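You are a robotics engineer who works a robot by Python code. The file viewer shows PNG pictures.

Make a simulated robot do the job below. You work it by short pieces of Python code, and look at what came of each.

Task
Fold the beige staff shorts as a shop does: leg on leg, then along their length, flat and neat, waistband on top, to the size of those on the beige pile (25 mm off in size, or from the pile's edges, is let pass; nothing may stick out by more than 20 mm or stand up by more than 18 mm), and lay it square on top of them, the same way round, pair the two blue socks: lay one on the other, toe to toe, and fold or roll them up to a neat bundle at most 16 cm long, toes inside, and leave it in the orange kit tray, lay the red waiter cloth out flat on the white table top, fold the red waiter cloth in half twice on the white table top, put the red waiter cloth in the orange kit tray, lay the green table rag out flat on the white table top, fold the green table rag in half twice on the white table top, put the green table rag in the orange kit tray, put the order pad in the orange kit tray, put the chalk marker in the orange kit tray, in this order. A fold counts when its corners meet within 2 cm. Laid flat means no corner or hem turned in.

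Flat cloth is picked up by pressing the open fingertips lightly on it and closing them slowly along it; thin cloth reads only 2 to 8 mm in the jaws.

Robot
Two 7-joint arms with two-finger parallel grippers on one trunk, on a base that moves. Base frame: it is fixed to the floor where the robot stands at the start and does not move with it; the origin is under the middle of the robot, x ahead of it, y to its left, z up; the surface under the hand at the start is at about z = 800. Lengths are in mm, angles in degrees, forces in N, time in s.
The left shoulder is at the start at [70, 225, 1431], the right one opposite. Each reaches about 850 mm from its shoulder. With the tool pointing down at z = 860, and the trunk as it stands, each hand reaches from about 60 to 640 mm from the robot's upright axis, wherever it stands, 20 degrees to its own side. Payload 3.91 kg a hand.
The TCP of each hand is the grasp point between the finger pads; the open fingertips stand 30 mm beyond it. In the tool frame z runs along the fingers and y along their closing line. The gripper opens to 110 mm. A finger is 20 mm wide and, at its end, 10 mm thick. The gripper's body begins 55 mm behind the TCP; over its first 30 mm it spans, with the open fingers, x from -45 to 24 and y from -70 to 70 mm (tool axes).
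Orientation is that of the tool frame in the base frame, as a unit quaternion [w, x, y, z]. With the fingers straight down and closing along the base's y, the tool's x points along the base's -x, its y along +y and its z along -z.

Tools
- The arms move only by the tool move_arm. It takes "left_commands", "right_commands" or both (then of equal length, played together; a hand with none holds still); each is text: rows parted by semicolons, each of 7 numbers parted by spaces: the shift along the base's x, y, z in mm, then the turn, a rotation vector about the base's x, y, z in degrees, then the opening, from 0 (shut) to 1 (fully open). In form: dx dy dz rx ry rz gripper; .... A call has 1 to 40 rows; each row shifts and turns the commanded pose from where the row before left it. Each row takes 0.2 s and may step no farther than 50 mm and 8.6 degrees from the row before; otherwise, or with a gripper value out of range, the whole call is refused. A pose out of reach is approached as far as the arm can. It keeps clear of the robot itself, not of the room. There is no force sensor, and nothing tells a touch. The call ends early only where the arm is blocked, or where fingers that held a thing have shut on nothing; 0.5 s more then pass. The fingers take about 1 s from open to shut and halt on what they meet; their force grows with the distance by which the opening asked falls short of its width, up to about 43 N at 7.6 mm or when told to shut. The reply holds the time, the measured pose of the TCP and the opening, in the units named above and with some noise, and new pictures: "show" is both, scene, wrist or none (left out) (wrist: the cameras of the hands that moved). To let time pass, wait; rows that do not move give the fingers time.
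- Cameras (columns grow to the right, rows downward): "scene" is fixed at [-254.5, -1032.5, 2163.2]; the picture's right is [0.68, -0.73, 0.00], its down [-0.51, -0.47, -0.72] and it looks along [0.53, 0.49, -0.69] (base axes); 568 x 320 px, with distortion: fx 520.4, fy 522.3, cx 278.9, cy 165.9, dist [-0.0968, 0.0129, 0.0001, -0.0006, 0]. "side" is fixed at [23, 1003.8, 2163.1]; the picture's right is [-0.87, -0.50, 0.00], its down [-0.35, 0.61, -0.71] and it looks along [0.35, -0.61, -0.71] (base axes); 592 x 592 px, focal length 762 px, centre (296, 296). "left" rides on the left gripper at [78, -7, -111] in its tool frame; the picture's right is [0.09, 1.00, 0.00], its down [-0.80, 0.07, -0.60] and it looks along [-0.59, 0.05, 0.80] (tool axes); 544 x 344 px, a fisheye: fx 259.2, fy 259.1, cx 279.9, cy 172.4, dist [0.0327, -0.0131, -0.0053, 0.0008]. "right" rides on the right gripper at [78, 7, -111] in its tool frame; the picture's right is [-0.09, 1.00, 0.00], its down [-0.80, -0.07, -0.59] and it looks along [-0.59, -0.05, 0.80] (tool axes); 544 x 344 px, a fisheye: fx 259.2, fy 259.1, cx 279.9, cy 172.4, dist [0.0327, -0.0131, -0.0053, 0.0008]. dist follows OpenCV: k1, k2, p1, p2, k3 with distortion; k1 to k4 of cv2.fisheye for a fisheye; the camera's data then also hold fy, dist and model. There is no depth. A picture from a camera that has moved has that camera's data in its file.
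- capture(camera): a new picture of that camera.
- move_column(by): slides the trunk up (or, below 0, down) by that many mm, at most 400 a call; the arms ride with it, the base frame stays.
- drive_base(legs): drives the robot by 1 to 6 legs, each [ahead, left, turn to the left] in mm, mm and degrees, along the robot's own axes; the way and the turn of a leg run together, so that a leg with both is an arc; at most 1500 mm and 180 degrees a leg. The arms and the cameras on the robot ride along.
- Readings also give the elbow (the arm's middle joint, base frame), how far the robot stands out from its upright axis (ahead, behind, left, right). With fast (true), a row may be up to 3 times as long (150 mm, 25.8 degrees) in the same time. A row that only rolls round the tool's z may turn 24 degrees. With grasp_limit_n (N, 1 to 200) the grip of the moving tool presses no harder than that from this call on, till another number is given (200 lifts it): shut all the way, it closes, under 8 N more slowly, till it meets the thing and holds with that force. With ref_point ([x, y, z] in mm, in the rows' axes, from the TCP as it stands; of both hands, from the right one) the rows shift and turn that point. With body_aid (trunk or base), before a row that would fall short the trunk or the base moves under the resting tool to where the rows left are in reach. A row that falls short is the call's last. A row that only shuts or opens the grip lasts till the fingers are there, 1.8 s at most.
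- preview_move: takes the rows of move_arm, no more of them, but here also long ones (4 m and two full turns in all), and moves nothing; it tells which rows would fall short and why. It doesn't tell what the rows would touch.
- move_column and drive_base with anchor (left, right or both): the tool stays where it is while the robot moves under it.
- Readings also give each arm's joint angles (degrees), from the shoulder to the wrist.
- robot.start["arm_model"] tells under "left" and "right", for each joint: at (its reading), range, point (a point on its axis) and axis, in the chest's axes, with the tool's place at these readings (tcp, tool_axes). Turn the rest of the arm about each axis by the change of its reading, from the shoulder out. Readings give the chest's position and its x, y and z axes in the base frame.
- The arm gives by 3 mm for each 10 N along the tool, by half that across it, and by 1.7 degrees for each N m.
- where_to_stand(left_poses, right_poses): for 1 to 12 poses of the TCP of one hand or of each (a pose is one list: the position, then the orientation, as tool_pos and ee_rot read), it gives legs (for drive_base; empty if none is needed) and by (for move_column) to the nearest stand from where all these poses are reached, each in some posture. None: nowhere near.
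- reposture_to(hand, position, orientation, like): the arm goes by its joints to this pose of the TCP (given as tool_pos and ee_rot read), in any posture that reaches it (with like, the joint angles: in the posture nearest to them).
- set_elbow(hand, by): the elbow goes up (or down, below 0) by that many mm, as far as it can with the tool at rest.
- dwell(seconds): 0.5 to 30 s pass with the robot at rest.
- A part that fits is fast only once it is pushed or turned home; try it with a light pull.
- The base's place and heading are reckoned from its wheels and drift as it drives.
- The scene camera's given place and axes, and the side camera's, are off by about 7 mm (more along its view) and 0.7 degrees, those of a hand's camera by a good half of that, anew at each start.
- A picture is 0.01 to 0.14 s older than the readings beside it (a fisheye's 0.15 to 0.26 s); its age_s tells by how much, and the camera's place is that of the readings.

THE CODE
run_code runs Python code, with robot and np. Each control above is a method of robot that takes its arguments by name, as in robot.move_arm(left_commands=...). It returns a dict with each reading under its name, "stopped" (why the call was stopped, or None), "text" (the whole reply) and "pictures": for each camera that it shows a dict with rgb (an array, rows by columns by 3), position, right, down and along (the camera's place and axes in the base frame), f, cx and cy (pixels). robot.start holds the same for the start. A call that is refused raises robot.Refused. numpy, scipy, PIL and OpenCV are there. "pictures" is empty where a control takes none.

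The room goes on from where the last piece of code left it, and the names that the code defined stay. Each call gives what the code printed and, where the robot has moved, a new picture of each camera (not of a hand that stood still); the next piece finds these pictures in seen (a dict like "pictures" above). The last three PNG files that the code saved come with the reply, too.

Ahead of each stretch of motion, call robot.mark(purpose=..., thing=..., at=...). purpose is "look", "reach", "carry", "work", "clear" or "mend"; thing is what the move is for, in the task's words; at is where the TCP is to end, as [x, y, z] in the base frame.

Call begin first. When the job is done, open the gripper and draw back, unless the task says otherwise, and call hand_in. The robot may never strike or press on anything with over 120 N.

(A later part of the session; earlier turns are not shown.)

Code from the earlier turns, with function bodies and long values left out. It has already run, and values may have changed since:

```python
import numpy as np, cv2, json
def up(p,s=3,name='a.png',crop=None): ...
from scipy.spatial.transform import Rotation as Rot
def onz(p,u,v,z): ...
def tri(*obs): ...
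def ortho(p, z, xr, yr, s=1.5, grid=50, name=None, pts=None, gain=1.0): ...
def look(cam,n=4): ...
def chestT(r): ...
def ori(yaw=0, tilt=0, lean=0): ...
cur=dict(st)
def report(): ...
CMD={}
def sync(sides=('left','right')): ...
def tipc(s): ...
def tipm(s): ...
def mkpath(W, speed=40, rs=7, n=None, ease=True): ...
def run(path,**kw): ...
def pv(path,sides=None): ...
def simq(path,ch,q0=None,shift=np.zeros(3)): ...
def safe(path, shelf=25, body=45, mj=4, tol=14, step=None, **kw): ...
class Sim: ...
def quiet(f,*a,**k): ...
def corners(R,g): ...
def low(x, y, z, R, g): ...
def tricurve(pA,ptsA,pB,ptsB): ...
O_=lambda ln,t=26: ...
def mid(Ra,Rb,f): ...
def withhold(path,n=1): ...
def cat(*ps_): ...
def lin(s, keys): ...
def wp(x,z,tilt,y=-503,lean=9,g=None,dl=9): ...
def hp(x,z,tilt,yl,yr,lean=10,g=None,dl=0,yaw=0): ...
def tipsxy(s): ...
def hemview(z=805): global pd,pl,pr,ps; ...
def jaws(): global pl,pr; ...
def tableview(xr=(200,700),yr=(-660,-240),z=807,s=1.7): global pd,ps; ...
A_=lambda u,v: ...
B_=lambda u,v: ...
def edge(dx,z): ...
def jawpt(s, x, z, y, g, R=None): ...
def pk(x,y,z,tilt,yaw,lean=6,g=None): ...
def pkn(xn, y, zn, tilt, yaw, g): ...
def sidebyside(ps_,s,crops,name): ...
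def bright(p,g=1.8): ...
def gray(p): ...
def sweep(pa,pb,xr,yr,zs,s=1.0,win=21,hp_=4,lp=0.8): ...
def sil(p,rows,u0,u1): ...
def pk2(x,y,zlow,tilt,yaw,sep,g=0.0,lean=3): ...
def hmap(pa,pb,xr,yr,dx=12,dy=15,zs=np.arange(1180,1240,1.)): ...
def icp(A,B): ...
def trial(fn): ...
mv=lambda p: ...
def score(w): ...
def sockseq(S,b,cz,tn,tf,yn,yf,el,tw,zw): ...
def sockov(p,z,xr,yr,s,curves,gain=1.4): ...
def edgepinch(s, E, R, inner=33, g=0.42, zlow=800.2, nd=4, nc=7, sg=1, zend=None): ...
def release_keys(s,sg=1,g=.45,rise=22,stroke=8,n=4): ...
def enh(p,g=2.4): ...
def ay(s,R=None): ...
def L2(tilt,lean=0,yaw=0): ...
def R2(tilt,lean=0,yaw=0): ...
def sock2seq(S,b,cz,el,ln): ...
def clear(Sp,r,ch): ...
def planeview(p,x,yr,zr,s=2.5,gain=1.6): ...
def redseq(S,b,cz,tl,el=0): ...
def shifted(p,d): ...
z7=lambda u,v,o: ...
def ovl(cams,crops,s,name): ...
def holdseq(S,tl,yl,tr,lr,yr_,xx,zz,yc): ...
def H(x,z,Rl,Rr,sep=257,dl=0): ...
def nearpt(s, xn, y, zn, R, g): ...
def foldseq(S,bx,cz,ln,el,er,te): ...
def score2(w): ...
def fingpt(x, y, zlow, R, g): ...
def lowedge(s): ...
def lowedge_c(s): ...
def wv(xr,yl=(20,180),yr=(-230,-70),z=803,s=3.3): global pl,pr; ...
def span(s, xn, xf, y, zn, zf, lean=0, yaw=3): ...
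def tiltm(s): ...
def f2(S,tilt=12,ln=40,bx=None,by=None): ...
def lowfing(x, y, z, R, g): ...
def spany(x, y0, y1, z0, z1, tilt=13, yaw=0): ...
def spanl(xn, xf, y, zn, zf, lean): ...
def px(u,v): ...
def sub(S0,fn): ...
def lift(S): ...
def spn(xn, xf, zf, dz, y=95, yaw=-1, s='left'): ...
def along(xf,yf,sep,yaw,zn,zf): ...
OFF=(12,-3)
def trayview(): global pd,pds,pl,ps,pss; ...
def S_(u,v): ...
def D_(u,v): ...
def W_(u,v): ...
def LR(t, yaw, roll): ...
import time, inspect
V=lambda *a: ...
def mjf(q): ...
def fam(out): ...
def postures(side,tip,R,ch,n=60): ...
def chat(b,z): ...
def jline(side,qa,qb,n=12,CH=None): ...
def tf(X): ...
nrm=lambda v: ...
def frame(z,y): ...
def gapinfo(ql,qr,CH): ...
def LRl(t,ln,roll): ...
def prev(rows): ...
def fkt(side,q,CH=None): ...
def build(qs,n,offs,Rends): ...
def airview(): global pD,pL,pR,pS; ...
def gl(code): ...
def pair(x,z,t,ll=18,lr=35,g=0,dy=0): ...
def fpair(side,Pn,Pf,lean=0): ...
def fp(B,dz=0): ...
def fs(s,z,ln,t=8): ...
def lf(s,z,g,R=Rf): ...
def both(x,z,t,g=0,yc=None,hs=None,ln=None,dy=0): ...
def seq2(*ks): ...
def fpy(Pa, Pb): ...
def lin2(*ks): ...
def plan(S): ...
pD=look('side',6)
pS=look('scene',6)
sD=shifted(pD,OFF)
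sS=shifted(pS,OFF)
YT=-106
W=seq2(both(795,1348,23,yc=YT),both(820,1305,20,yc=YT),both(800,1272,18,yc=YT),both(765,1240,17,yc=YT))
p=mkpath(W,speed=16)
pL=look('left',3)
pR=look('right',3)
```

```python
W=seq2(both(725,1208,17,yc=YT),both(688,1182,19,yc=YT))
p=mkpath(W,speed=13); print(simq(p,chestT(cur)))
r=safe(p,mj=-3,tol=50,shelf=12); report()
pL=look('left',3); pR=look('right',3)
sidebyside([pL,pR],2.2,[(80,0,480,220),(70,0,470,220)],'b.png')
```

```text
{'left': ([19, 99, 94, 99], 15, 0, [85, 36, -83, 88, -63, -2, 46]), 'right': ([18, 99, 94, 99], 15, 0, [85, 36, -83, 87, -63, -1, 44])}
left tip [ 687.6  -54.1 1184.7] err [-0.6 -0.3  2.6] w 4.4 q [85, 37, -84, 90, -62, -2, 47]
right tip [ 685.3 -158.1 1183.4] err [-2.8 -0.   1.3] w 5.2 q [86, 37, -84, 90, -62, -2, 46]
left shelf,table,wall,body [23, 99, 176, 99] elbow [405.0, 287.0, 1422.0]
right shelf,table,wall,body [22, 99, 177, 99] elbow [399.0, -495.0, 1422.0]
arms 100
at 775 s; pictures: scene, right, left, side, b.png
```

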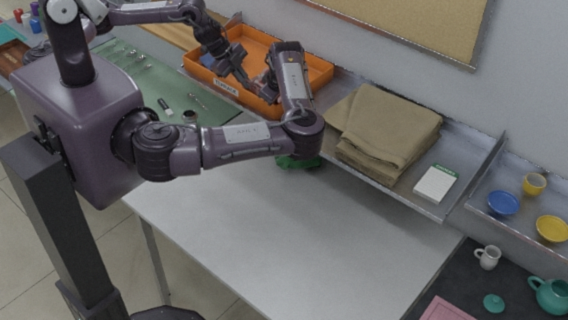

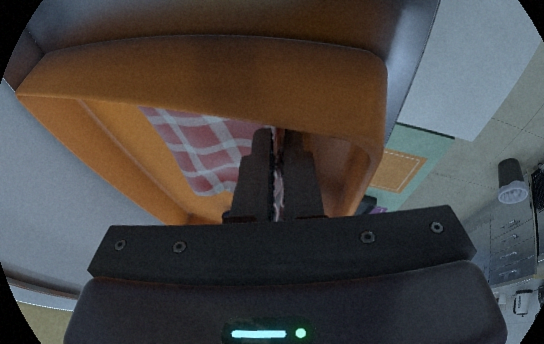

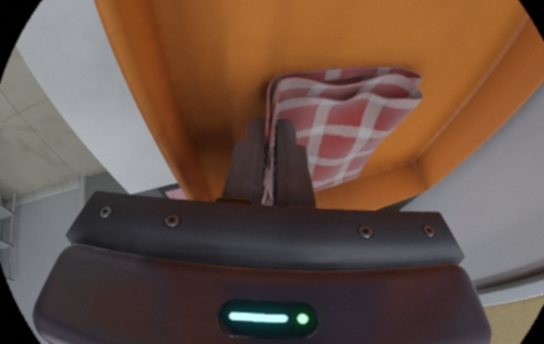

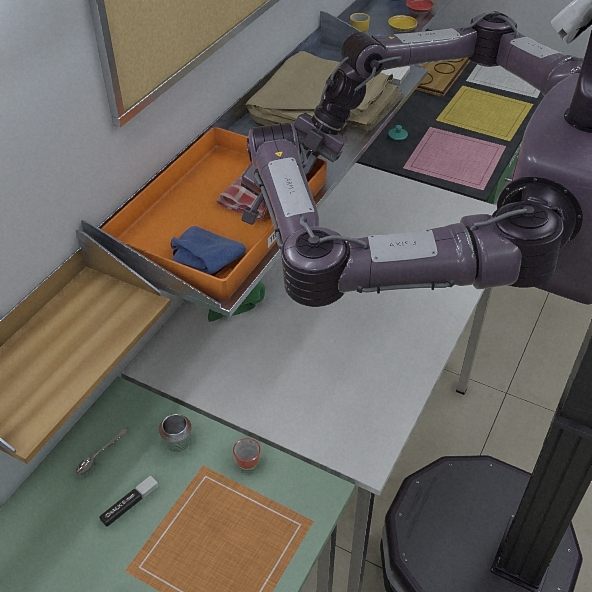

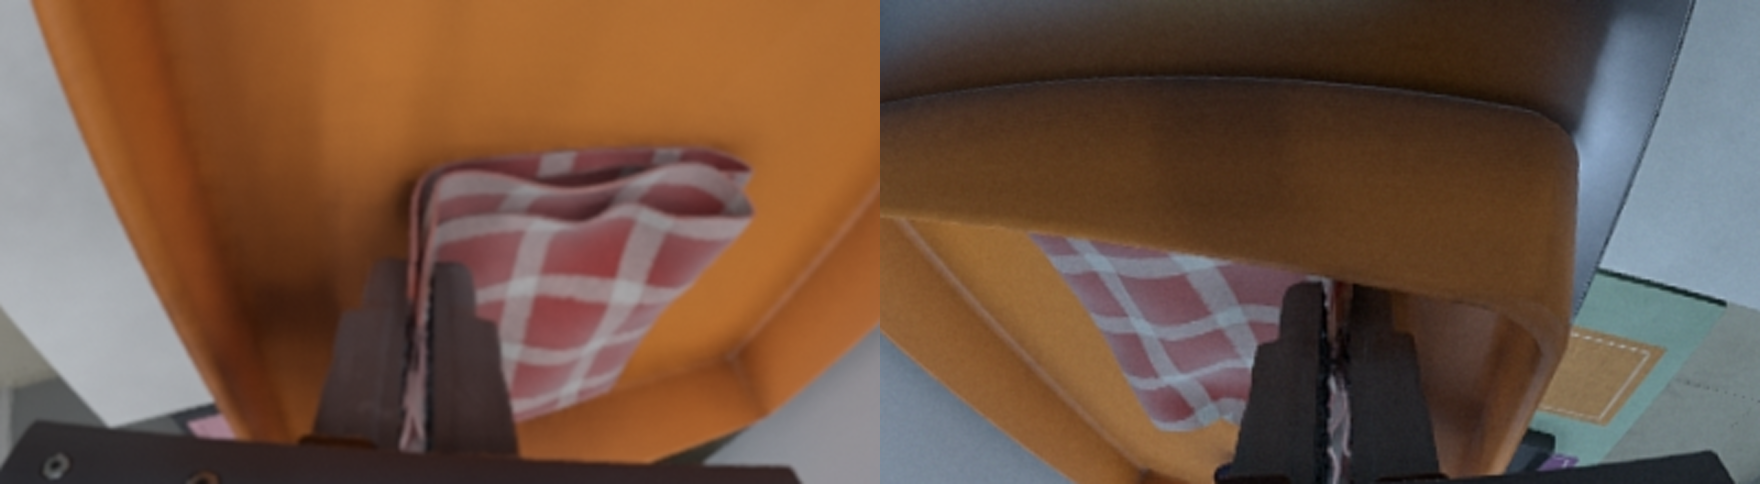

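```python
print(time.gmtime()[2:5],cur['time_s'],np.round(tipm('left')),np.round(tipm('right')))
robot.mark(purpose='clear',thing='red waiter cloth',at=[700,-15,1295])
p=lin2((both(690,1185,19,.17,yc=YT),2),(both(684,1203,19,.17,yc=YT,dy=7),2),(both(682,1228,19,.2,yc=YT,dy=16),2),(both(715,1275,18,.3,yc=YT,dy=40),3))
print(simq(p,chestT(cur)))
r=run(p); report()
pL=look('left',4); pR=look('right',4)
sidebyside([pL,pR],2.2,[(80,0,480,220),(70,0,470,220)],'b.png')
ortho(pL,1170,(630,860),(-220,20),4,25,'a.png')
```

```text
(27, 22, 56) 774.8 [ 688.  -54. 1185.] [ 685. -158. 1183.]
{'left': ([20, 99, 140, 99], 11, 0, [96, 36, -81, 79, -73, 8, 42]), 'right': ([19, 99, 140, 99], 11, 0, [96, 36, -82, 78, -73, 9, 41])}
left tip [ 713.5  -13.9 1275.5] err [-1.4  0.1  0.4] w 33.4 q [97, 37, -83, 81, -71, 10, 44]
right tip [ 712.8 -198.5 1275.2] err [-2.3 -0.3  0.1] w 33.2 q [97, 37, -83, 81, -71, 10, 43]
left shelf,table,wall,body [115, 99, 146, 99] elbow [404.0, 286.0, 1472.0]
right shelf,table,wall,body [113, 99, 148, 99] elbow [398.0, -494.0, 1473.0]
arms 181
at 778 s; pictures: scene, right, left, side, b.png, a.png
```

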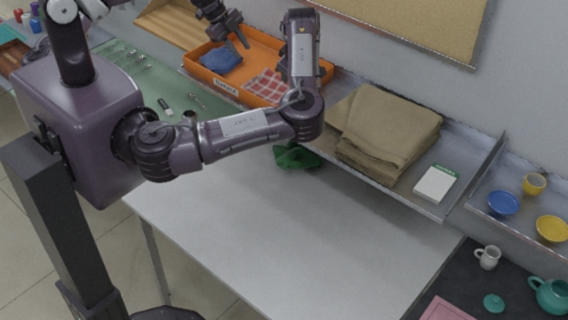

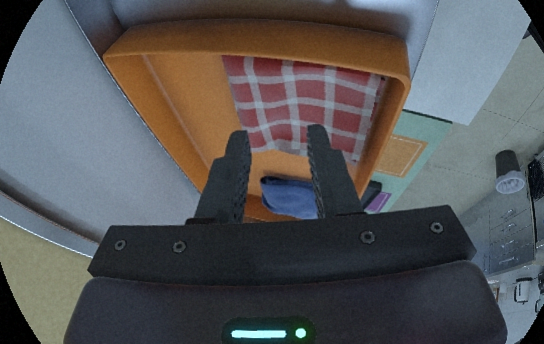

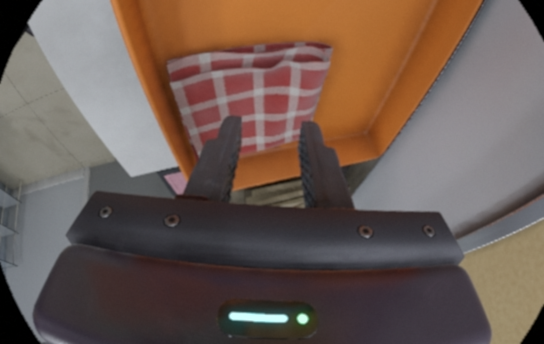

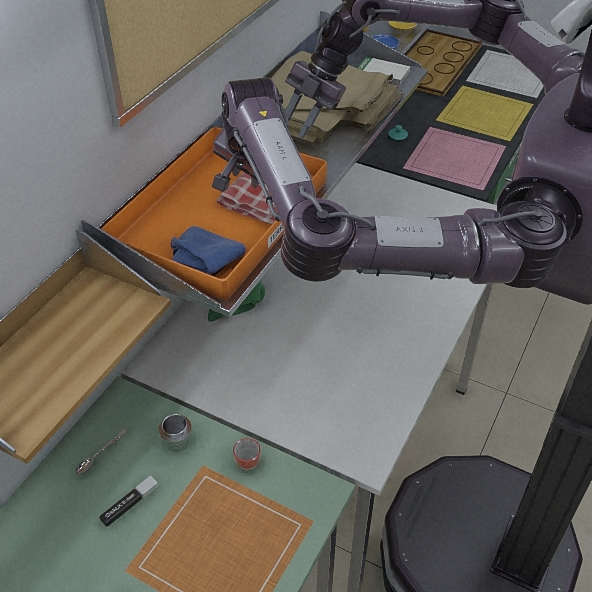

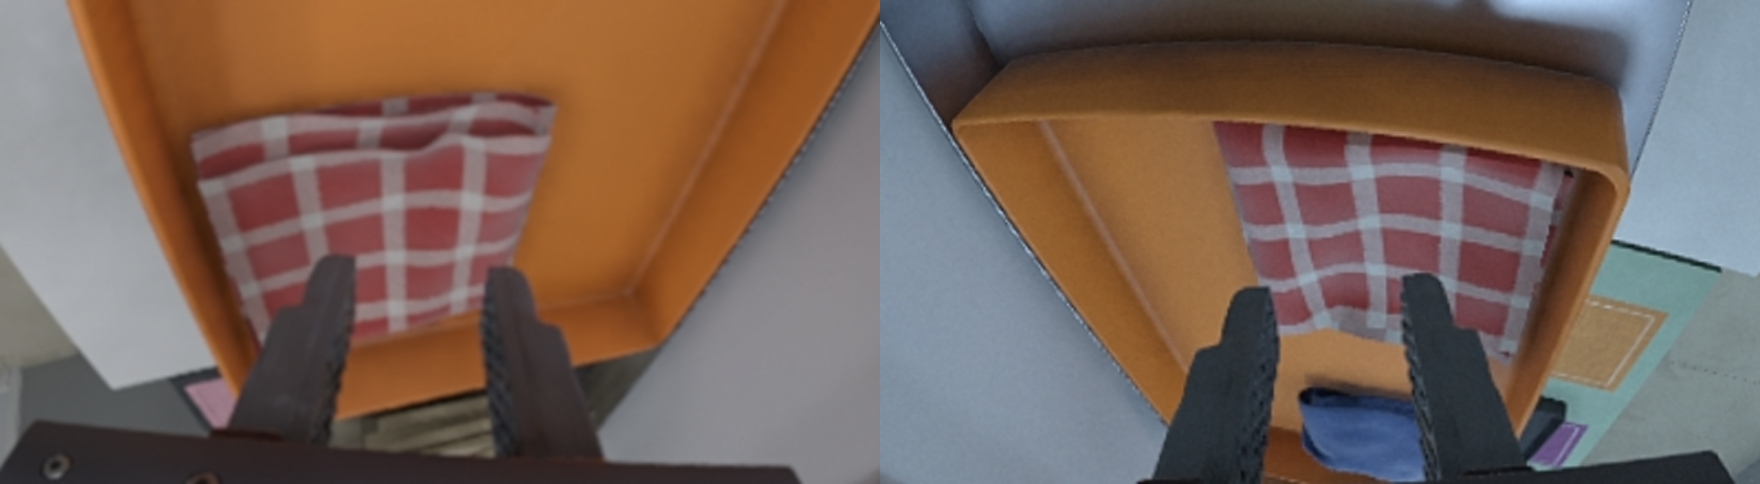

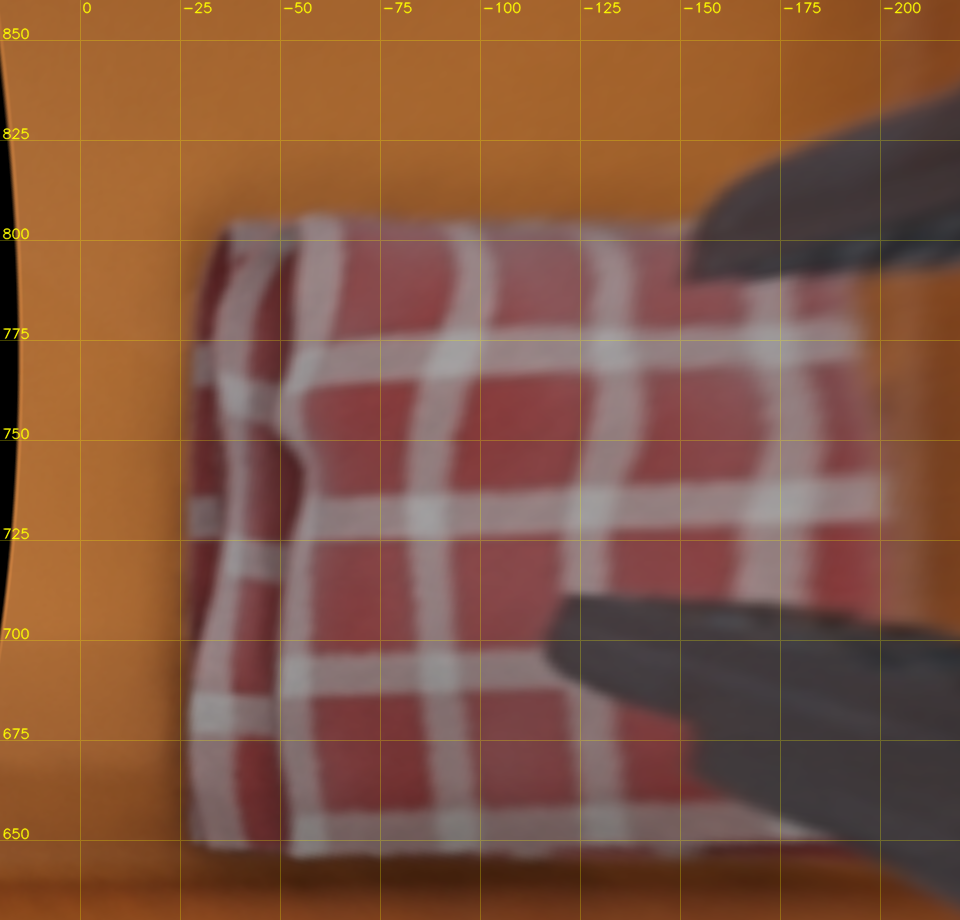

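```python
pL=look('left',6); pR=look('right',6)
sidebyside([pL,pR],16,[(155,45,205,95),(330,130,380,180)],'a.png')
```

```text
at 778 s; pictures: a.png
```

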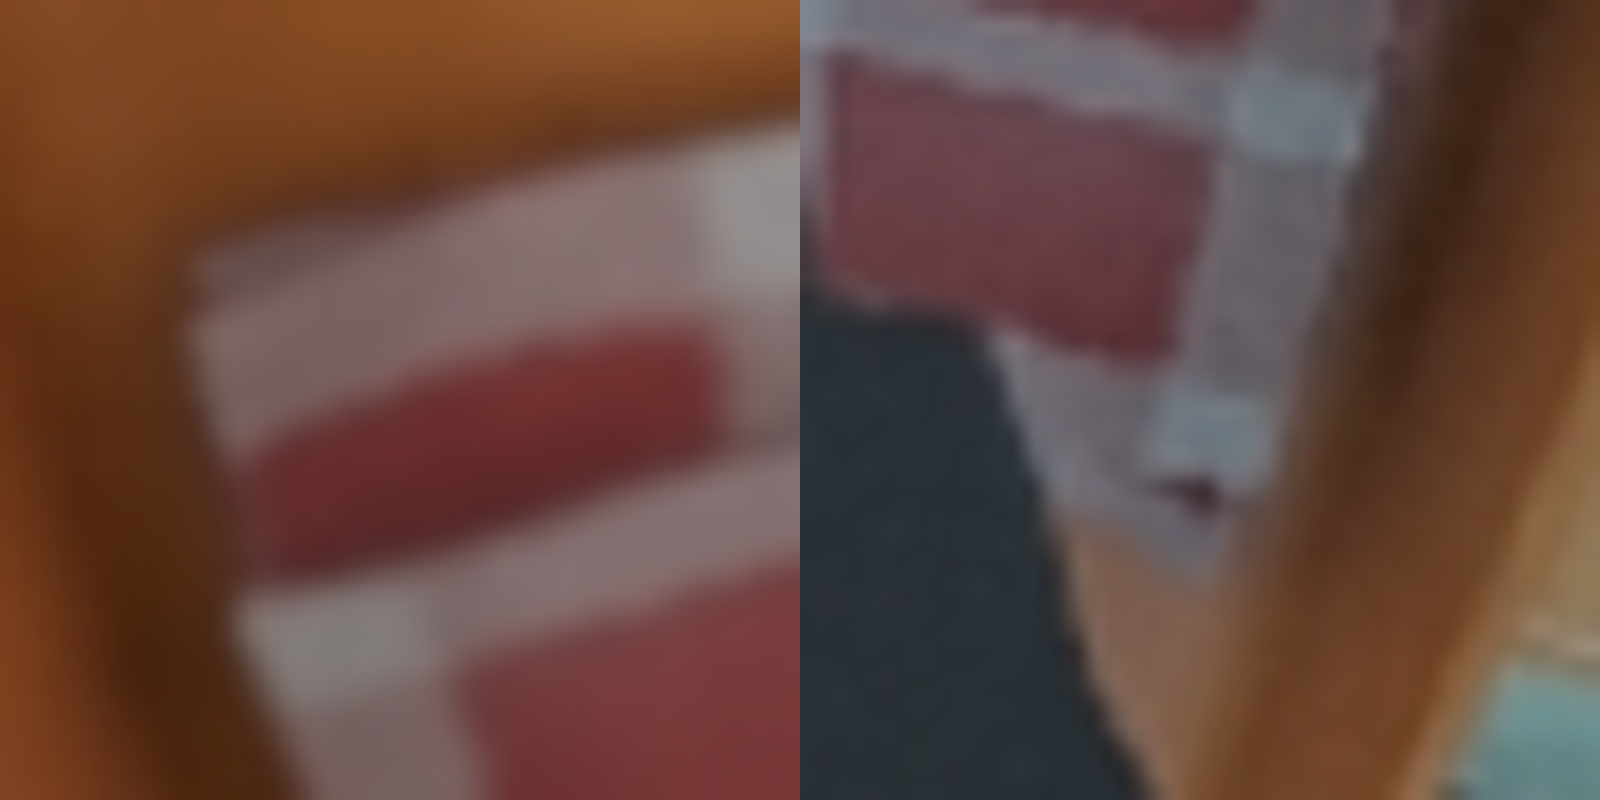

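```python
c4=tri((pL,155+235/16,45+605/16),(pR,330+(1255-800)/16,130+490/16)); print('ply4',c4)
c3=tri((pL,155+185/16,45+325/16),(pR,330+(1205-800)/16,130+590/16)); print('ply3',c3)
print('ply1 at z-2',np.round(onz(pL,155+185/16,45+255/16,c3[0][2]-2.5),1))
print(np.linalg.norm(c4[0]-c3[0]))
print('stripe x on ply4 hem',tri((pL,155+440/16,45+585/16),(pR,330+(1145-800)/16,130+470/16)))
```

```text
ply4 (array([ 648.5,  -45.5, 1179.4]), [0.4, 0.4])
ply3 (array([ 649.7,  -27. , 1178. ]), [0.1, 0.1])
ply1 at z-2 [ 650.2  -24.4 1175.5]
18.591664799043695
stripe x on ply4 hem (array([ 658.6,  -46.7, 1180.2]), [0.8, 0.8])
at 778 s; pictures: none, as the robot has not moved
```

```python
def fpy_t(Pa,Pb,tilt):
    t,R,g=fpy(Pa,Pb); R2_=Rot.from_rotvec(R[:,1]*np.radians(-tilt)).as_matrix()@R
    if R2_[0,2]<0: R2_=Rot.from_rotvec(R[:,1]*np.radians(tilt)).as_matrix()@R
    return t+V(0,0,9*np.sin(np.radians(tilt))),R2_,g
PIN=V(675,-28,1171.5); DR0=V(675,-53.5,1172.7)
a0=fpy_t(DR0,PIN,4); print(np.round(a0[0],1),np.round(a0[1],2).tolist(),a0[2])
W={'left':[(V(700,-25,1262),mid(CMD['left'][1],a0[1],.6),.2),(a0[0]+V(0,0,45),a0[1],a0[2]),(a0[0]+V(0,0,14),a0[1],a0[2])],
   'right':[(V(680,-250,1300),R2(22,25),.35),(V(600,-310,1310),R2(28,25),.4),(V(520,-360,1290),R2(34,25),.45)]}
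p=mkpath(W,speed=24); print(simq(p,chestT(cur))); s_=str(pv(p)); print(s_[:200])
if 'every row' in s_:
    robot.mark(purpose='work',thing='red waiter cloth',at=[673,-35,1202])
    r=safe(p,mj=-3,tol=50,shelf=12)
    r=run(lin('left',[(a0[0],a0[1],a0[2],3)])); print(tiltm('left'))
    pL=look('left',4); up(pL,4,'b.png',(130,0,430,200)); ortho(pL,1174,(630,760),(-110,20),7,10,'a.png')
```

```text
[ 675.   -40.8 1172.7] [[-1.0, -0.0, 0.07], [-0.0, 1.0, -0.05], [-0.07, -0.05, -1.0]] 0.14116563344914335
{'left': ([45, 99, 140, 99], 0, 0, [102, 13, -102, 66, -81, 13, 143]), 'right': ([113, 99, 141, 99], 9, 0, [94, 98, -77, 134, -61, 12, 36])}
every row is in reach
left tip [ 672.9  -40.8 1188.2] err [-2.  -0.1  1.5] w 14.5 q [109, 13, -115, 71, -71, 22, 150]
right tip [ 517.4 -360.5 1291.1] err [-2.6 -0.5  1.1] w 48.3 q [93, 98, -75, 136, -61, 12, 37]
left tip [ 672.8  -41.6 1173.8] err [-2.1 -0.9  1.1] w 14.5 q [108, 13, -116, 71, -70, 21, 150]
(2.64, array([ 672.8,  -34.3, 1173.5]), array([ 672.8,  -48.8, 1174.1]))
at 784 s; pictures: scene, right, left, side, b.png, a.png
```

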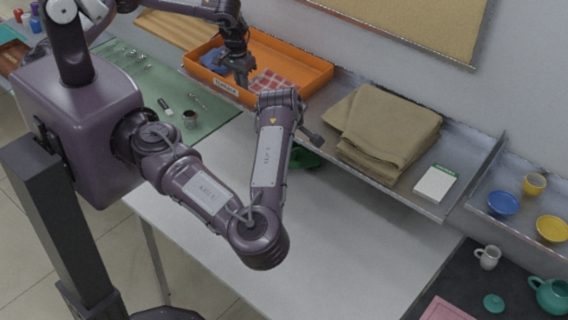

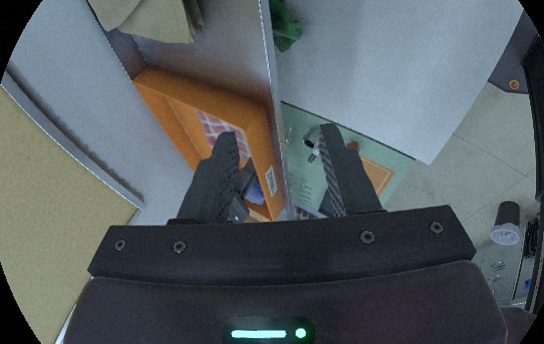

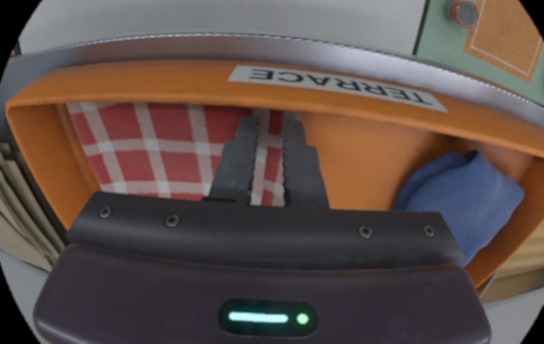

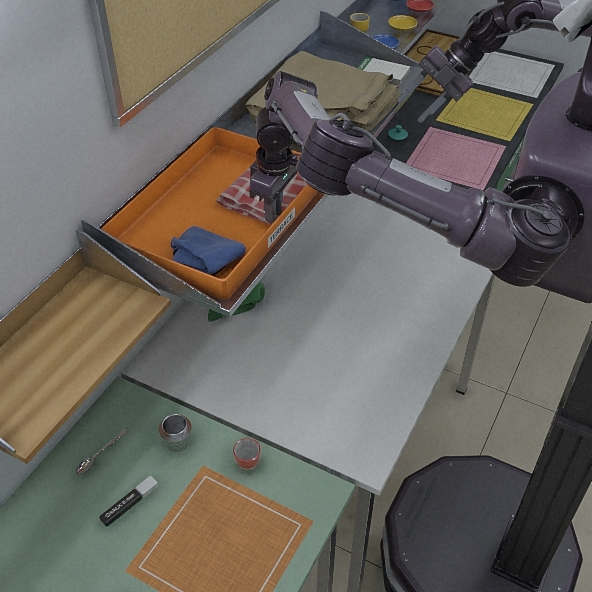

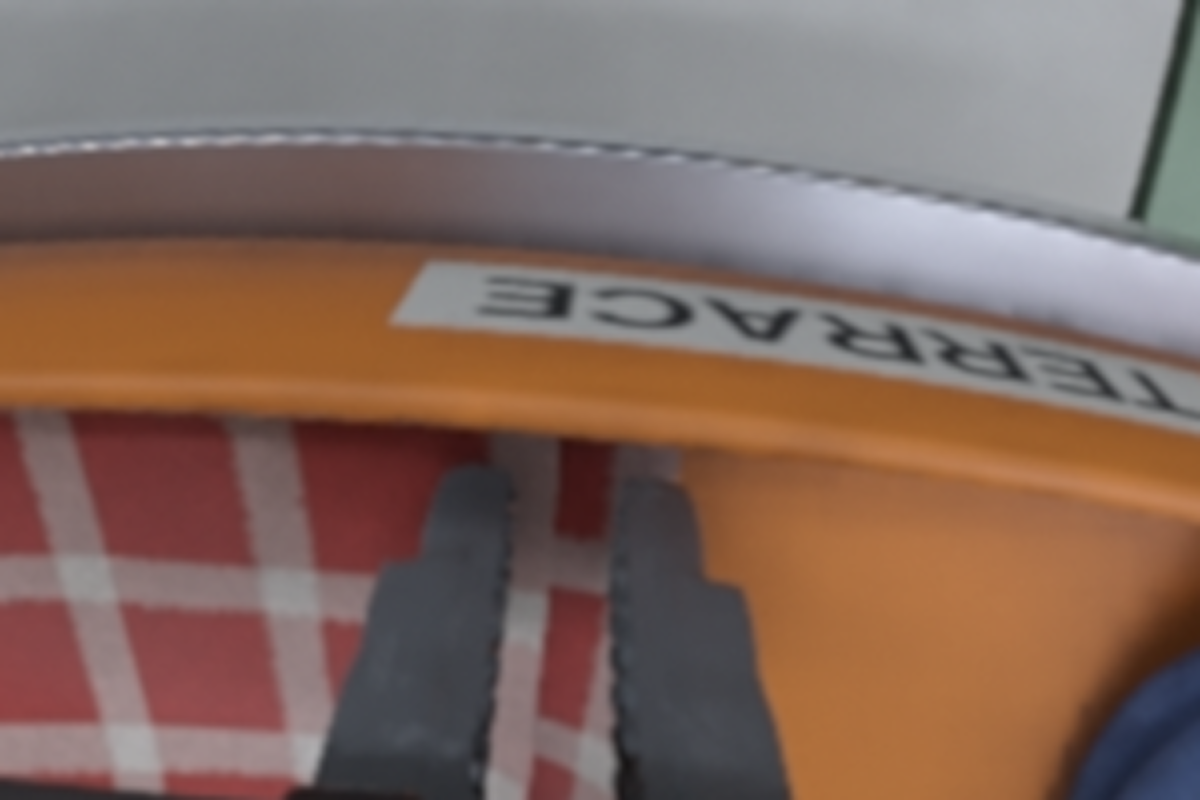

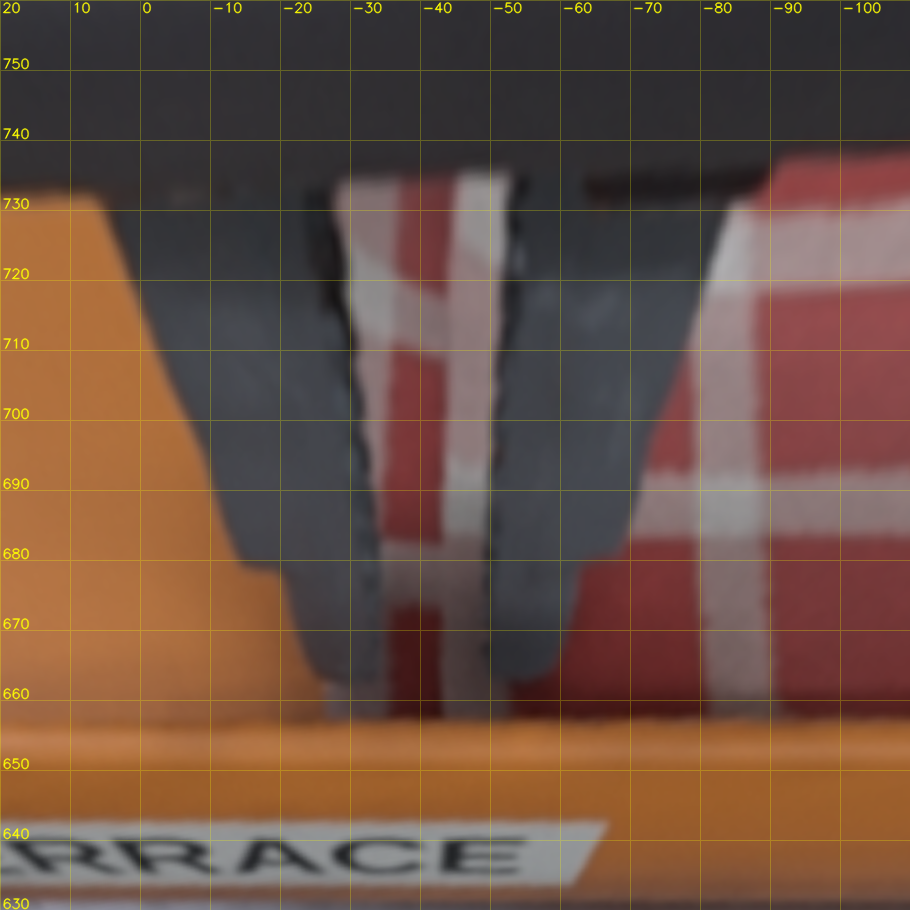

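```python
dz=0
for i in range(4):
    dz-=2
    r=run(lin('left',[(a0[0]+V(0,0,dz),a0[1],a0[2],1)]))
    e=tipm('left')[2]-(a0[0][2]+dz)
    if e>2.2: break
print(dz,e,tiltm('left'))
```

```text
left tip [ 672.5  -40.9 1171.7] err [-2.4 -0.2  1. ] w 14.5 q [108, 13, -116, 71, -70, 21, 150]
left tip [ 672.5  -41.  1170.3] err [-2.4 -0.3  1.6] w 14.5 q [108, 13, -116, 71, -70, 21, 150]
left tip [ 672.3  -41.  1169.7] err [-2.6 -0.3  3. ] w 14.5 q [107, 13, -116, 71, -70, 21, 150]
-6 2.969308349266157 (2.64, array([ 672.3,  -33.7, 1169.4]), array([ 672.3,  -48.2, 1170. ]))
at 785 s; pictures: scene, left, side
```

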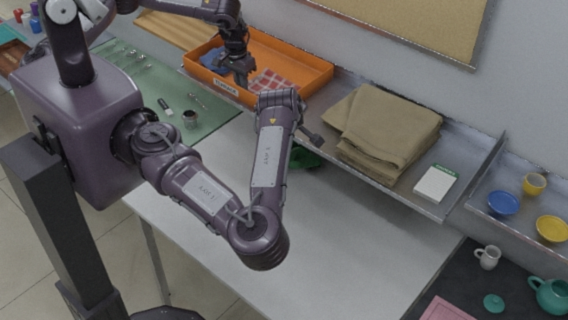

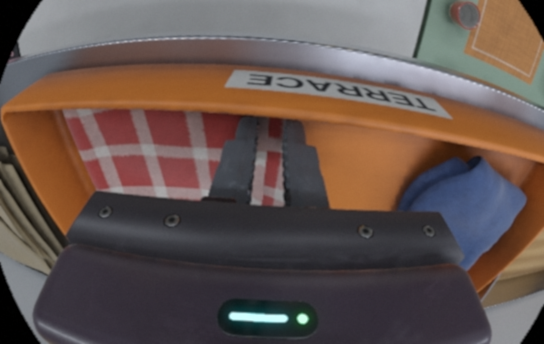

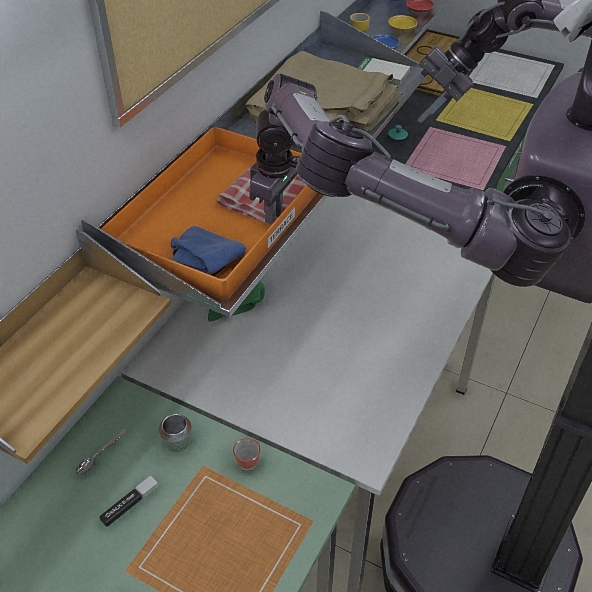

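```python
t_=tipc('left'); R_l=CMD['left'][1]
r=run(lin('left',[(t_+V(0,4.5,.3),R_l,.06,2)]))
pL=look('left',4); up(pL,4,'b.png',(130,0,430,200)); ortho(pL,1170,(630,760),(-110,20),7,10,'a.png')
```

```text
left tip [ 672.8  -38.1 1169.8] err [-2.3 -1.9  2.8] w 6.5 q [107, 14, -116, 72, -70, 20, 150]
at 786 s; pictures: scene, left, side, b.png, a.png
```

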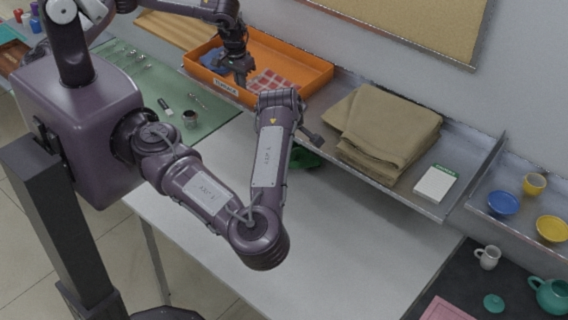

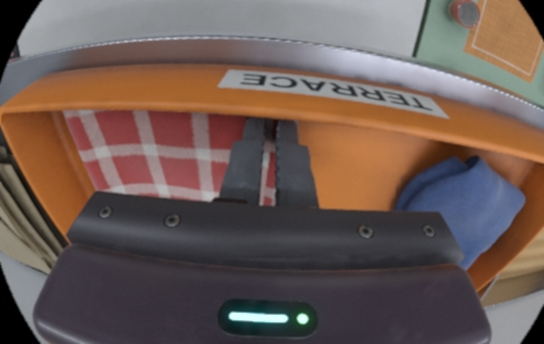

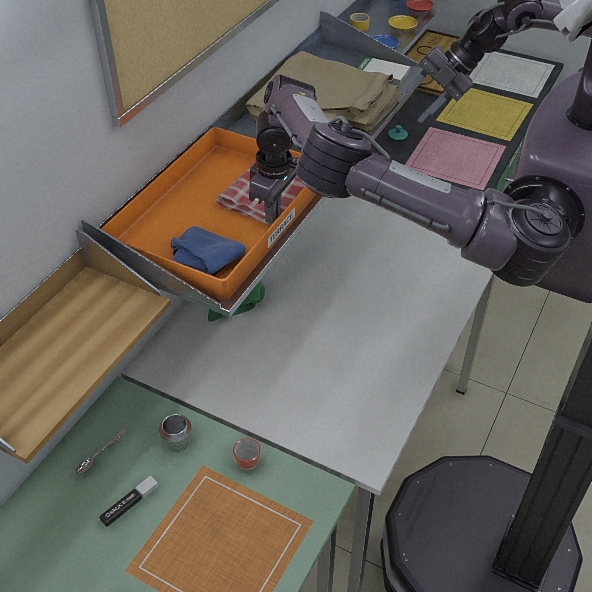

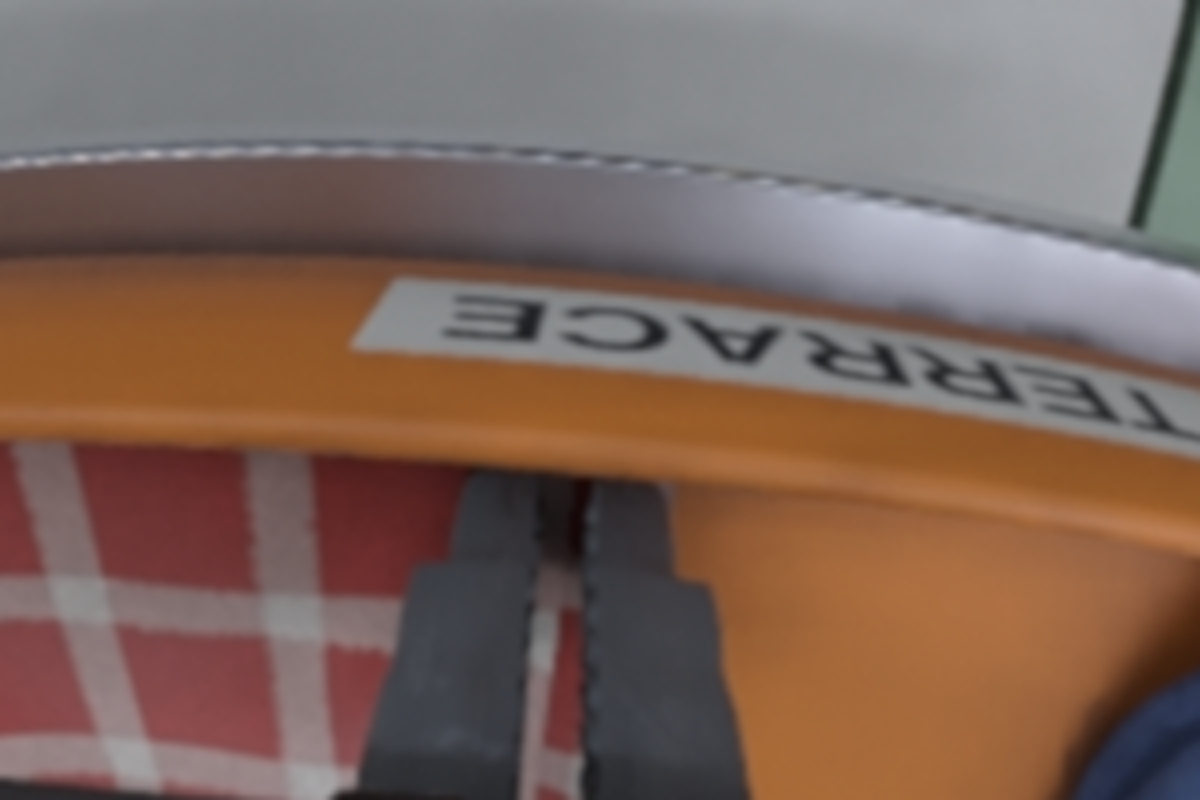

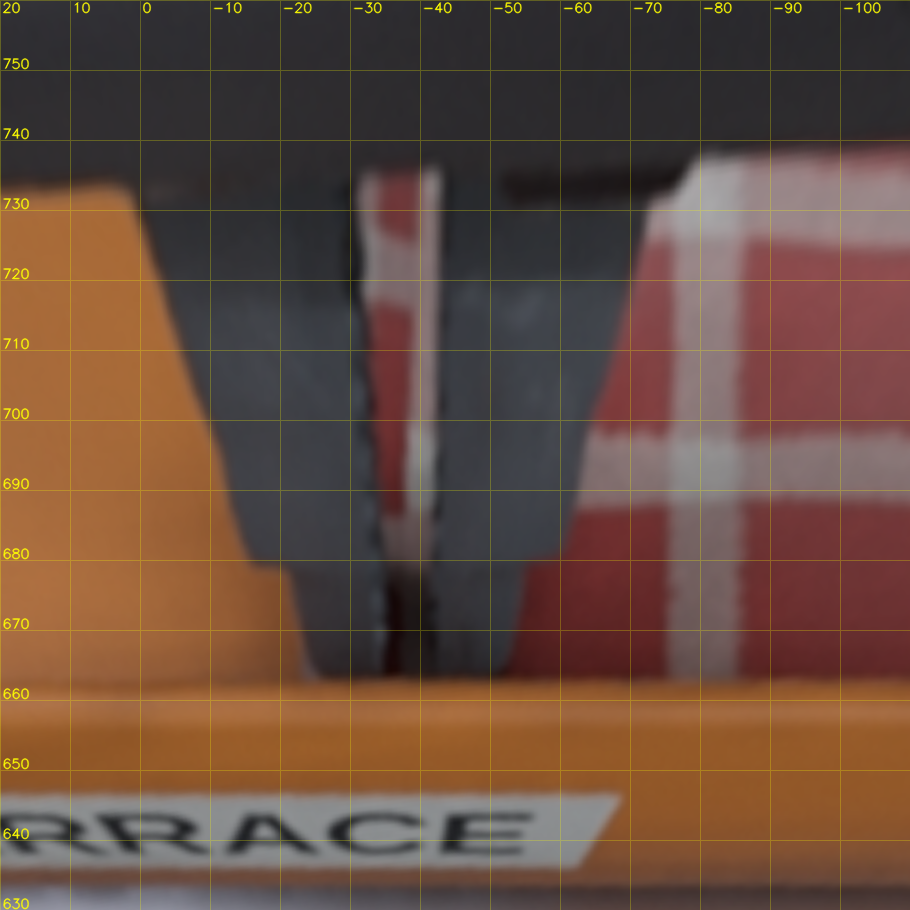

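```python
robot.mark(purpose='clear',thing='red waiter cloth',at=[690,-20,1290])
t_=tipc('left')
r=run(lin('left',[(t_+V(0,0,14),R_l,.06,1),(t_+V(25,0,60),ori(0,8,0),.5,3)]))
pL=look('left',5); up(pL,4,'b.png',(130,0,430,200)); ortho(pL,1171,(630,820),(-210,20),4,10,'a.png')
```

```text
left tip [ 697.7  -36.6 1227.9] err [-2.2 -0.5  0.9] w 55.4 q [114, 10, -117, 67, -74, 23, 148]
at 787 s; pictures: scene, left, side, b.png, a.png
```

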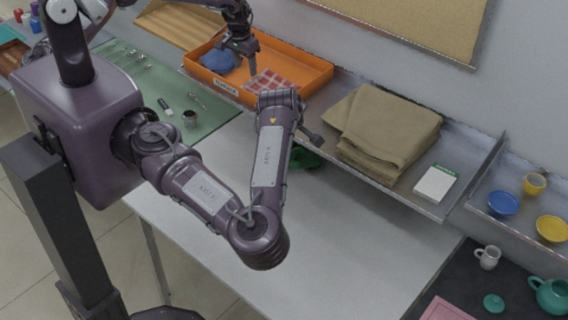

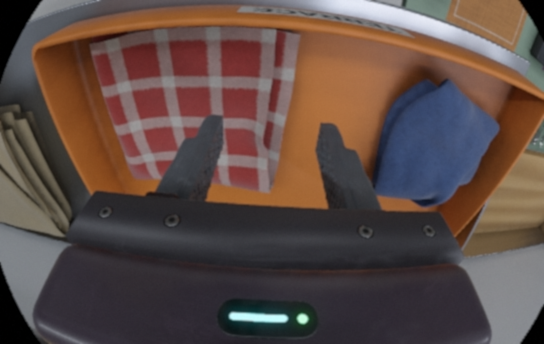

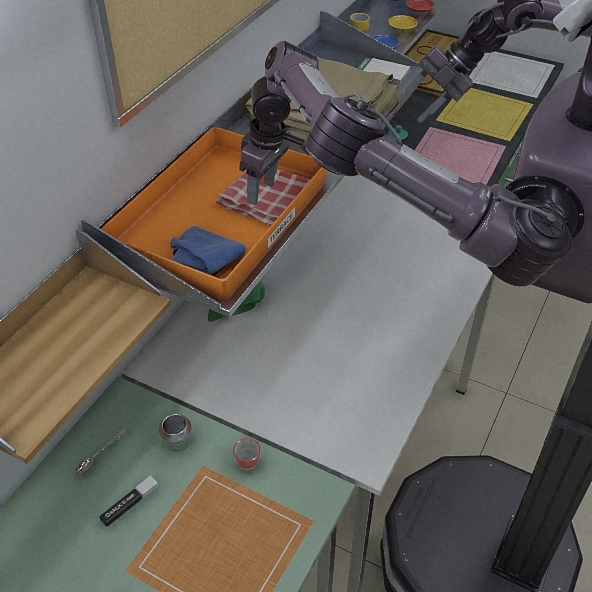

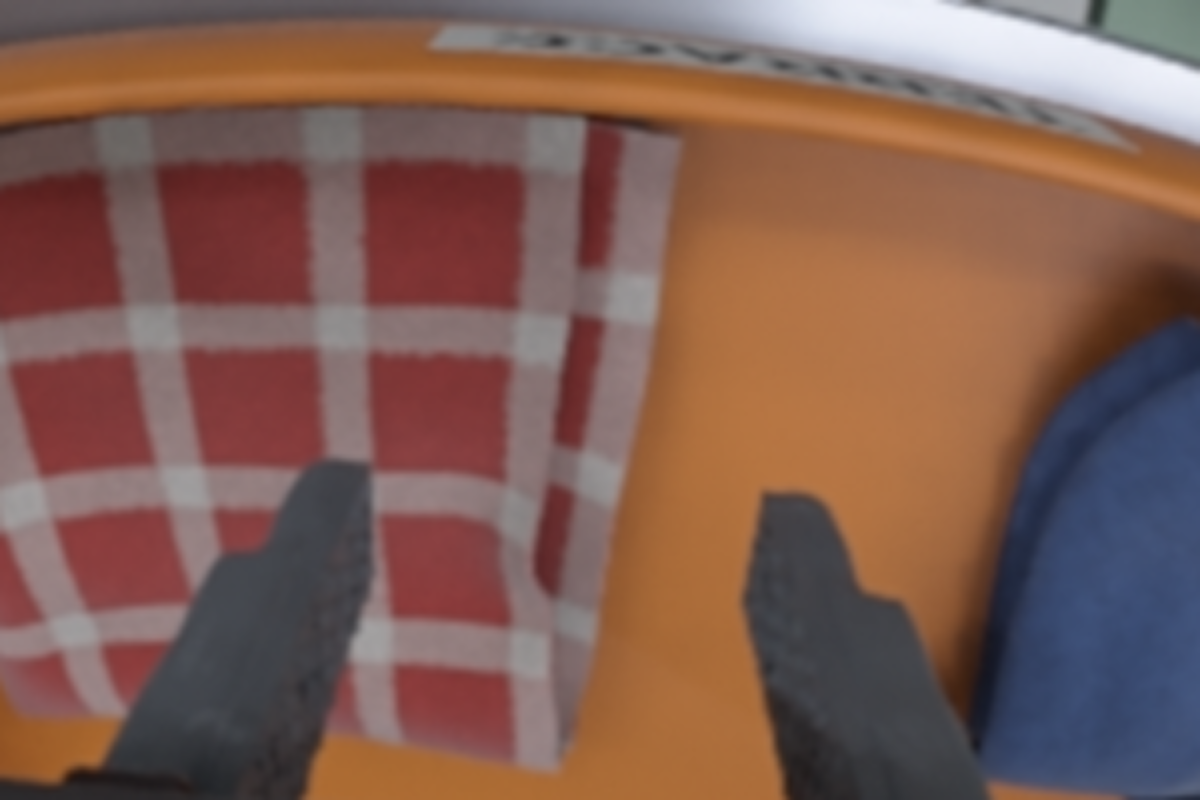

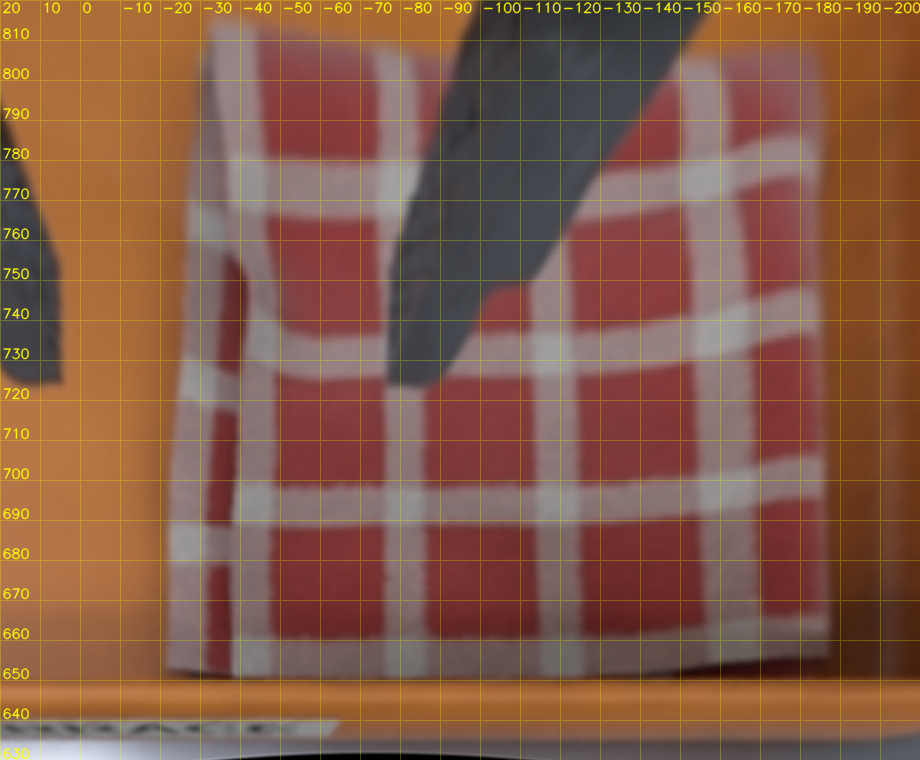

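```python
sync()
print(np.round(onz(pL,375,190,1180)),np.round(onz(pL,385,120,1180)),np.round(onz(pL,440,205,1185)))
WG={'left':[(V(670,-25,1275),ori(0,14,0),.45),(V(540,10,1270),ori(5,30,-8),.4),(V(490,30,1130),ori(8,42,-8),.4)],
    'right':[(V(480,-380,1270),R2(38,25),.45),(V(440,-400,1210),R2(44,25),.45),(V(420,-400,1120),R2(50,25),.45)]}
def plan(S):
    S.arms(WG,'back')
    S.col(-160)
    S.arms({'left':[(V(600,20,900),ori(10,45,0),.4),(V(730,10,860),ori(10,45,0),.4)]},'in')
    S.arms({'left':[(V(825,-10,803),ori(10,42,0),.4)]},'pinch')
w,log=trial(plan); print(w)
for l in log: print(l)
p=mkpath(WG,speed=32); print(str(pv(p))[:200])
```

```text
[ 793.   75. 1180.] [ 709.   55. 1180.] [ 808.  169. 1185.]
{'shelf': 22, 'table': 27, 'body': 98, 'mj': 0, 'err': 33, 'gap': 310}
('back', {'left': ([100, 99, 183, 99], 0, 33, [47, 51, -69, 139, -84, -69, 172]), 'right': ([192, 99, 386, 99], 0, 0, [104, 139, -133, 137, -31, 5, -26])}, 310)
('col', {'left': ([125, 99, 430, 98], 0, 0, [47, 51, -69, 139, -84, -69, 172]), 'right': ([192, 99, 497, 99], 7, 0, [104, 139, -133, 137, -31, 5, -26])}, 310)
('in', {'left': ([22, 76, 188, 99], 0, 8, [70, 27, -99, 81, -37, -52, 134])}, 310)
('pinch', {'left': ([22, 27, 91, 99], 26, 0, [66, 3, -100, 34, -29, -31, 121])}, 310)
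left hand would fall short: row 6, 7, 8, 9, 10, 11 (row 6: joint 5, 7 at its end (1 is at the shoulder); short by 24.0 mm and 3.0 degrees; another posture of the arm reaches the last pose; with body_a
at 787 s; pictures: scene, side
```

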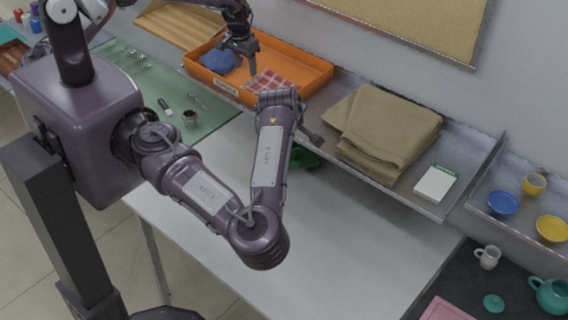

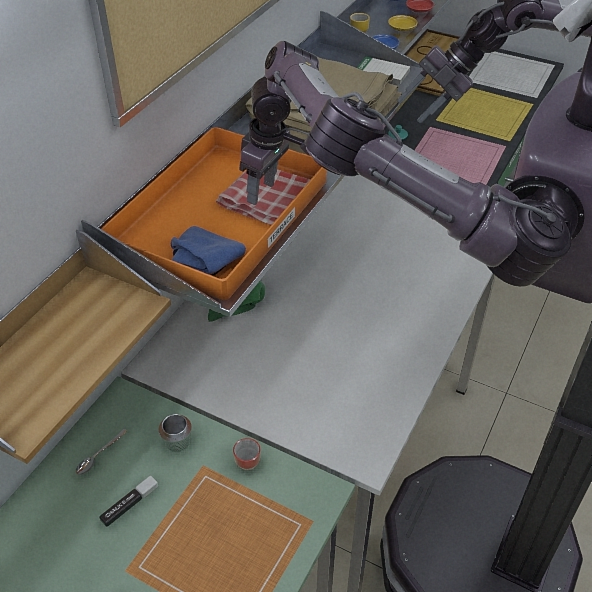

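```python
import time, inspect
report()
```

```text
left shelf,table,wall,body [87, 99, 177, 99] elbow [431.0, 153.0, 1552.0]
right shelf,table,wall,body [211, 99, 375, 99] elbow [123.0, -627.0, 1445.0]
arms 298
at 787 s; pictures: none, as the robot has not moved
```

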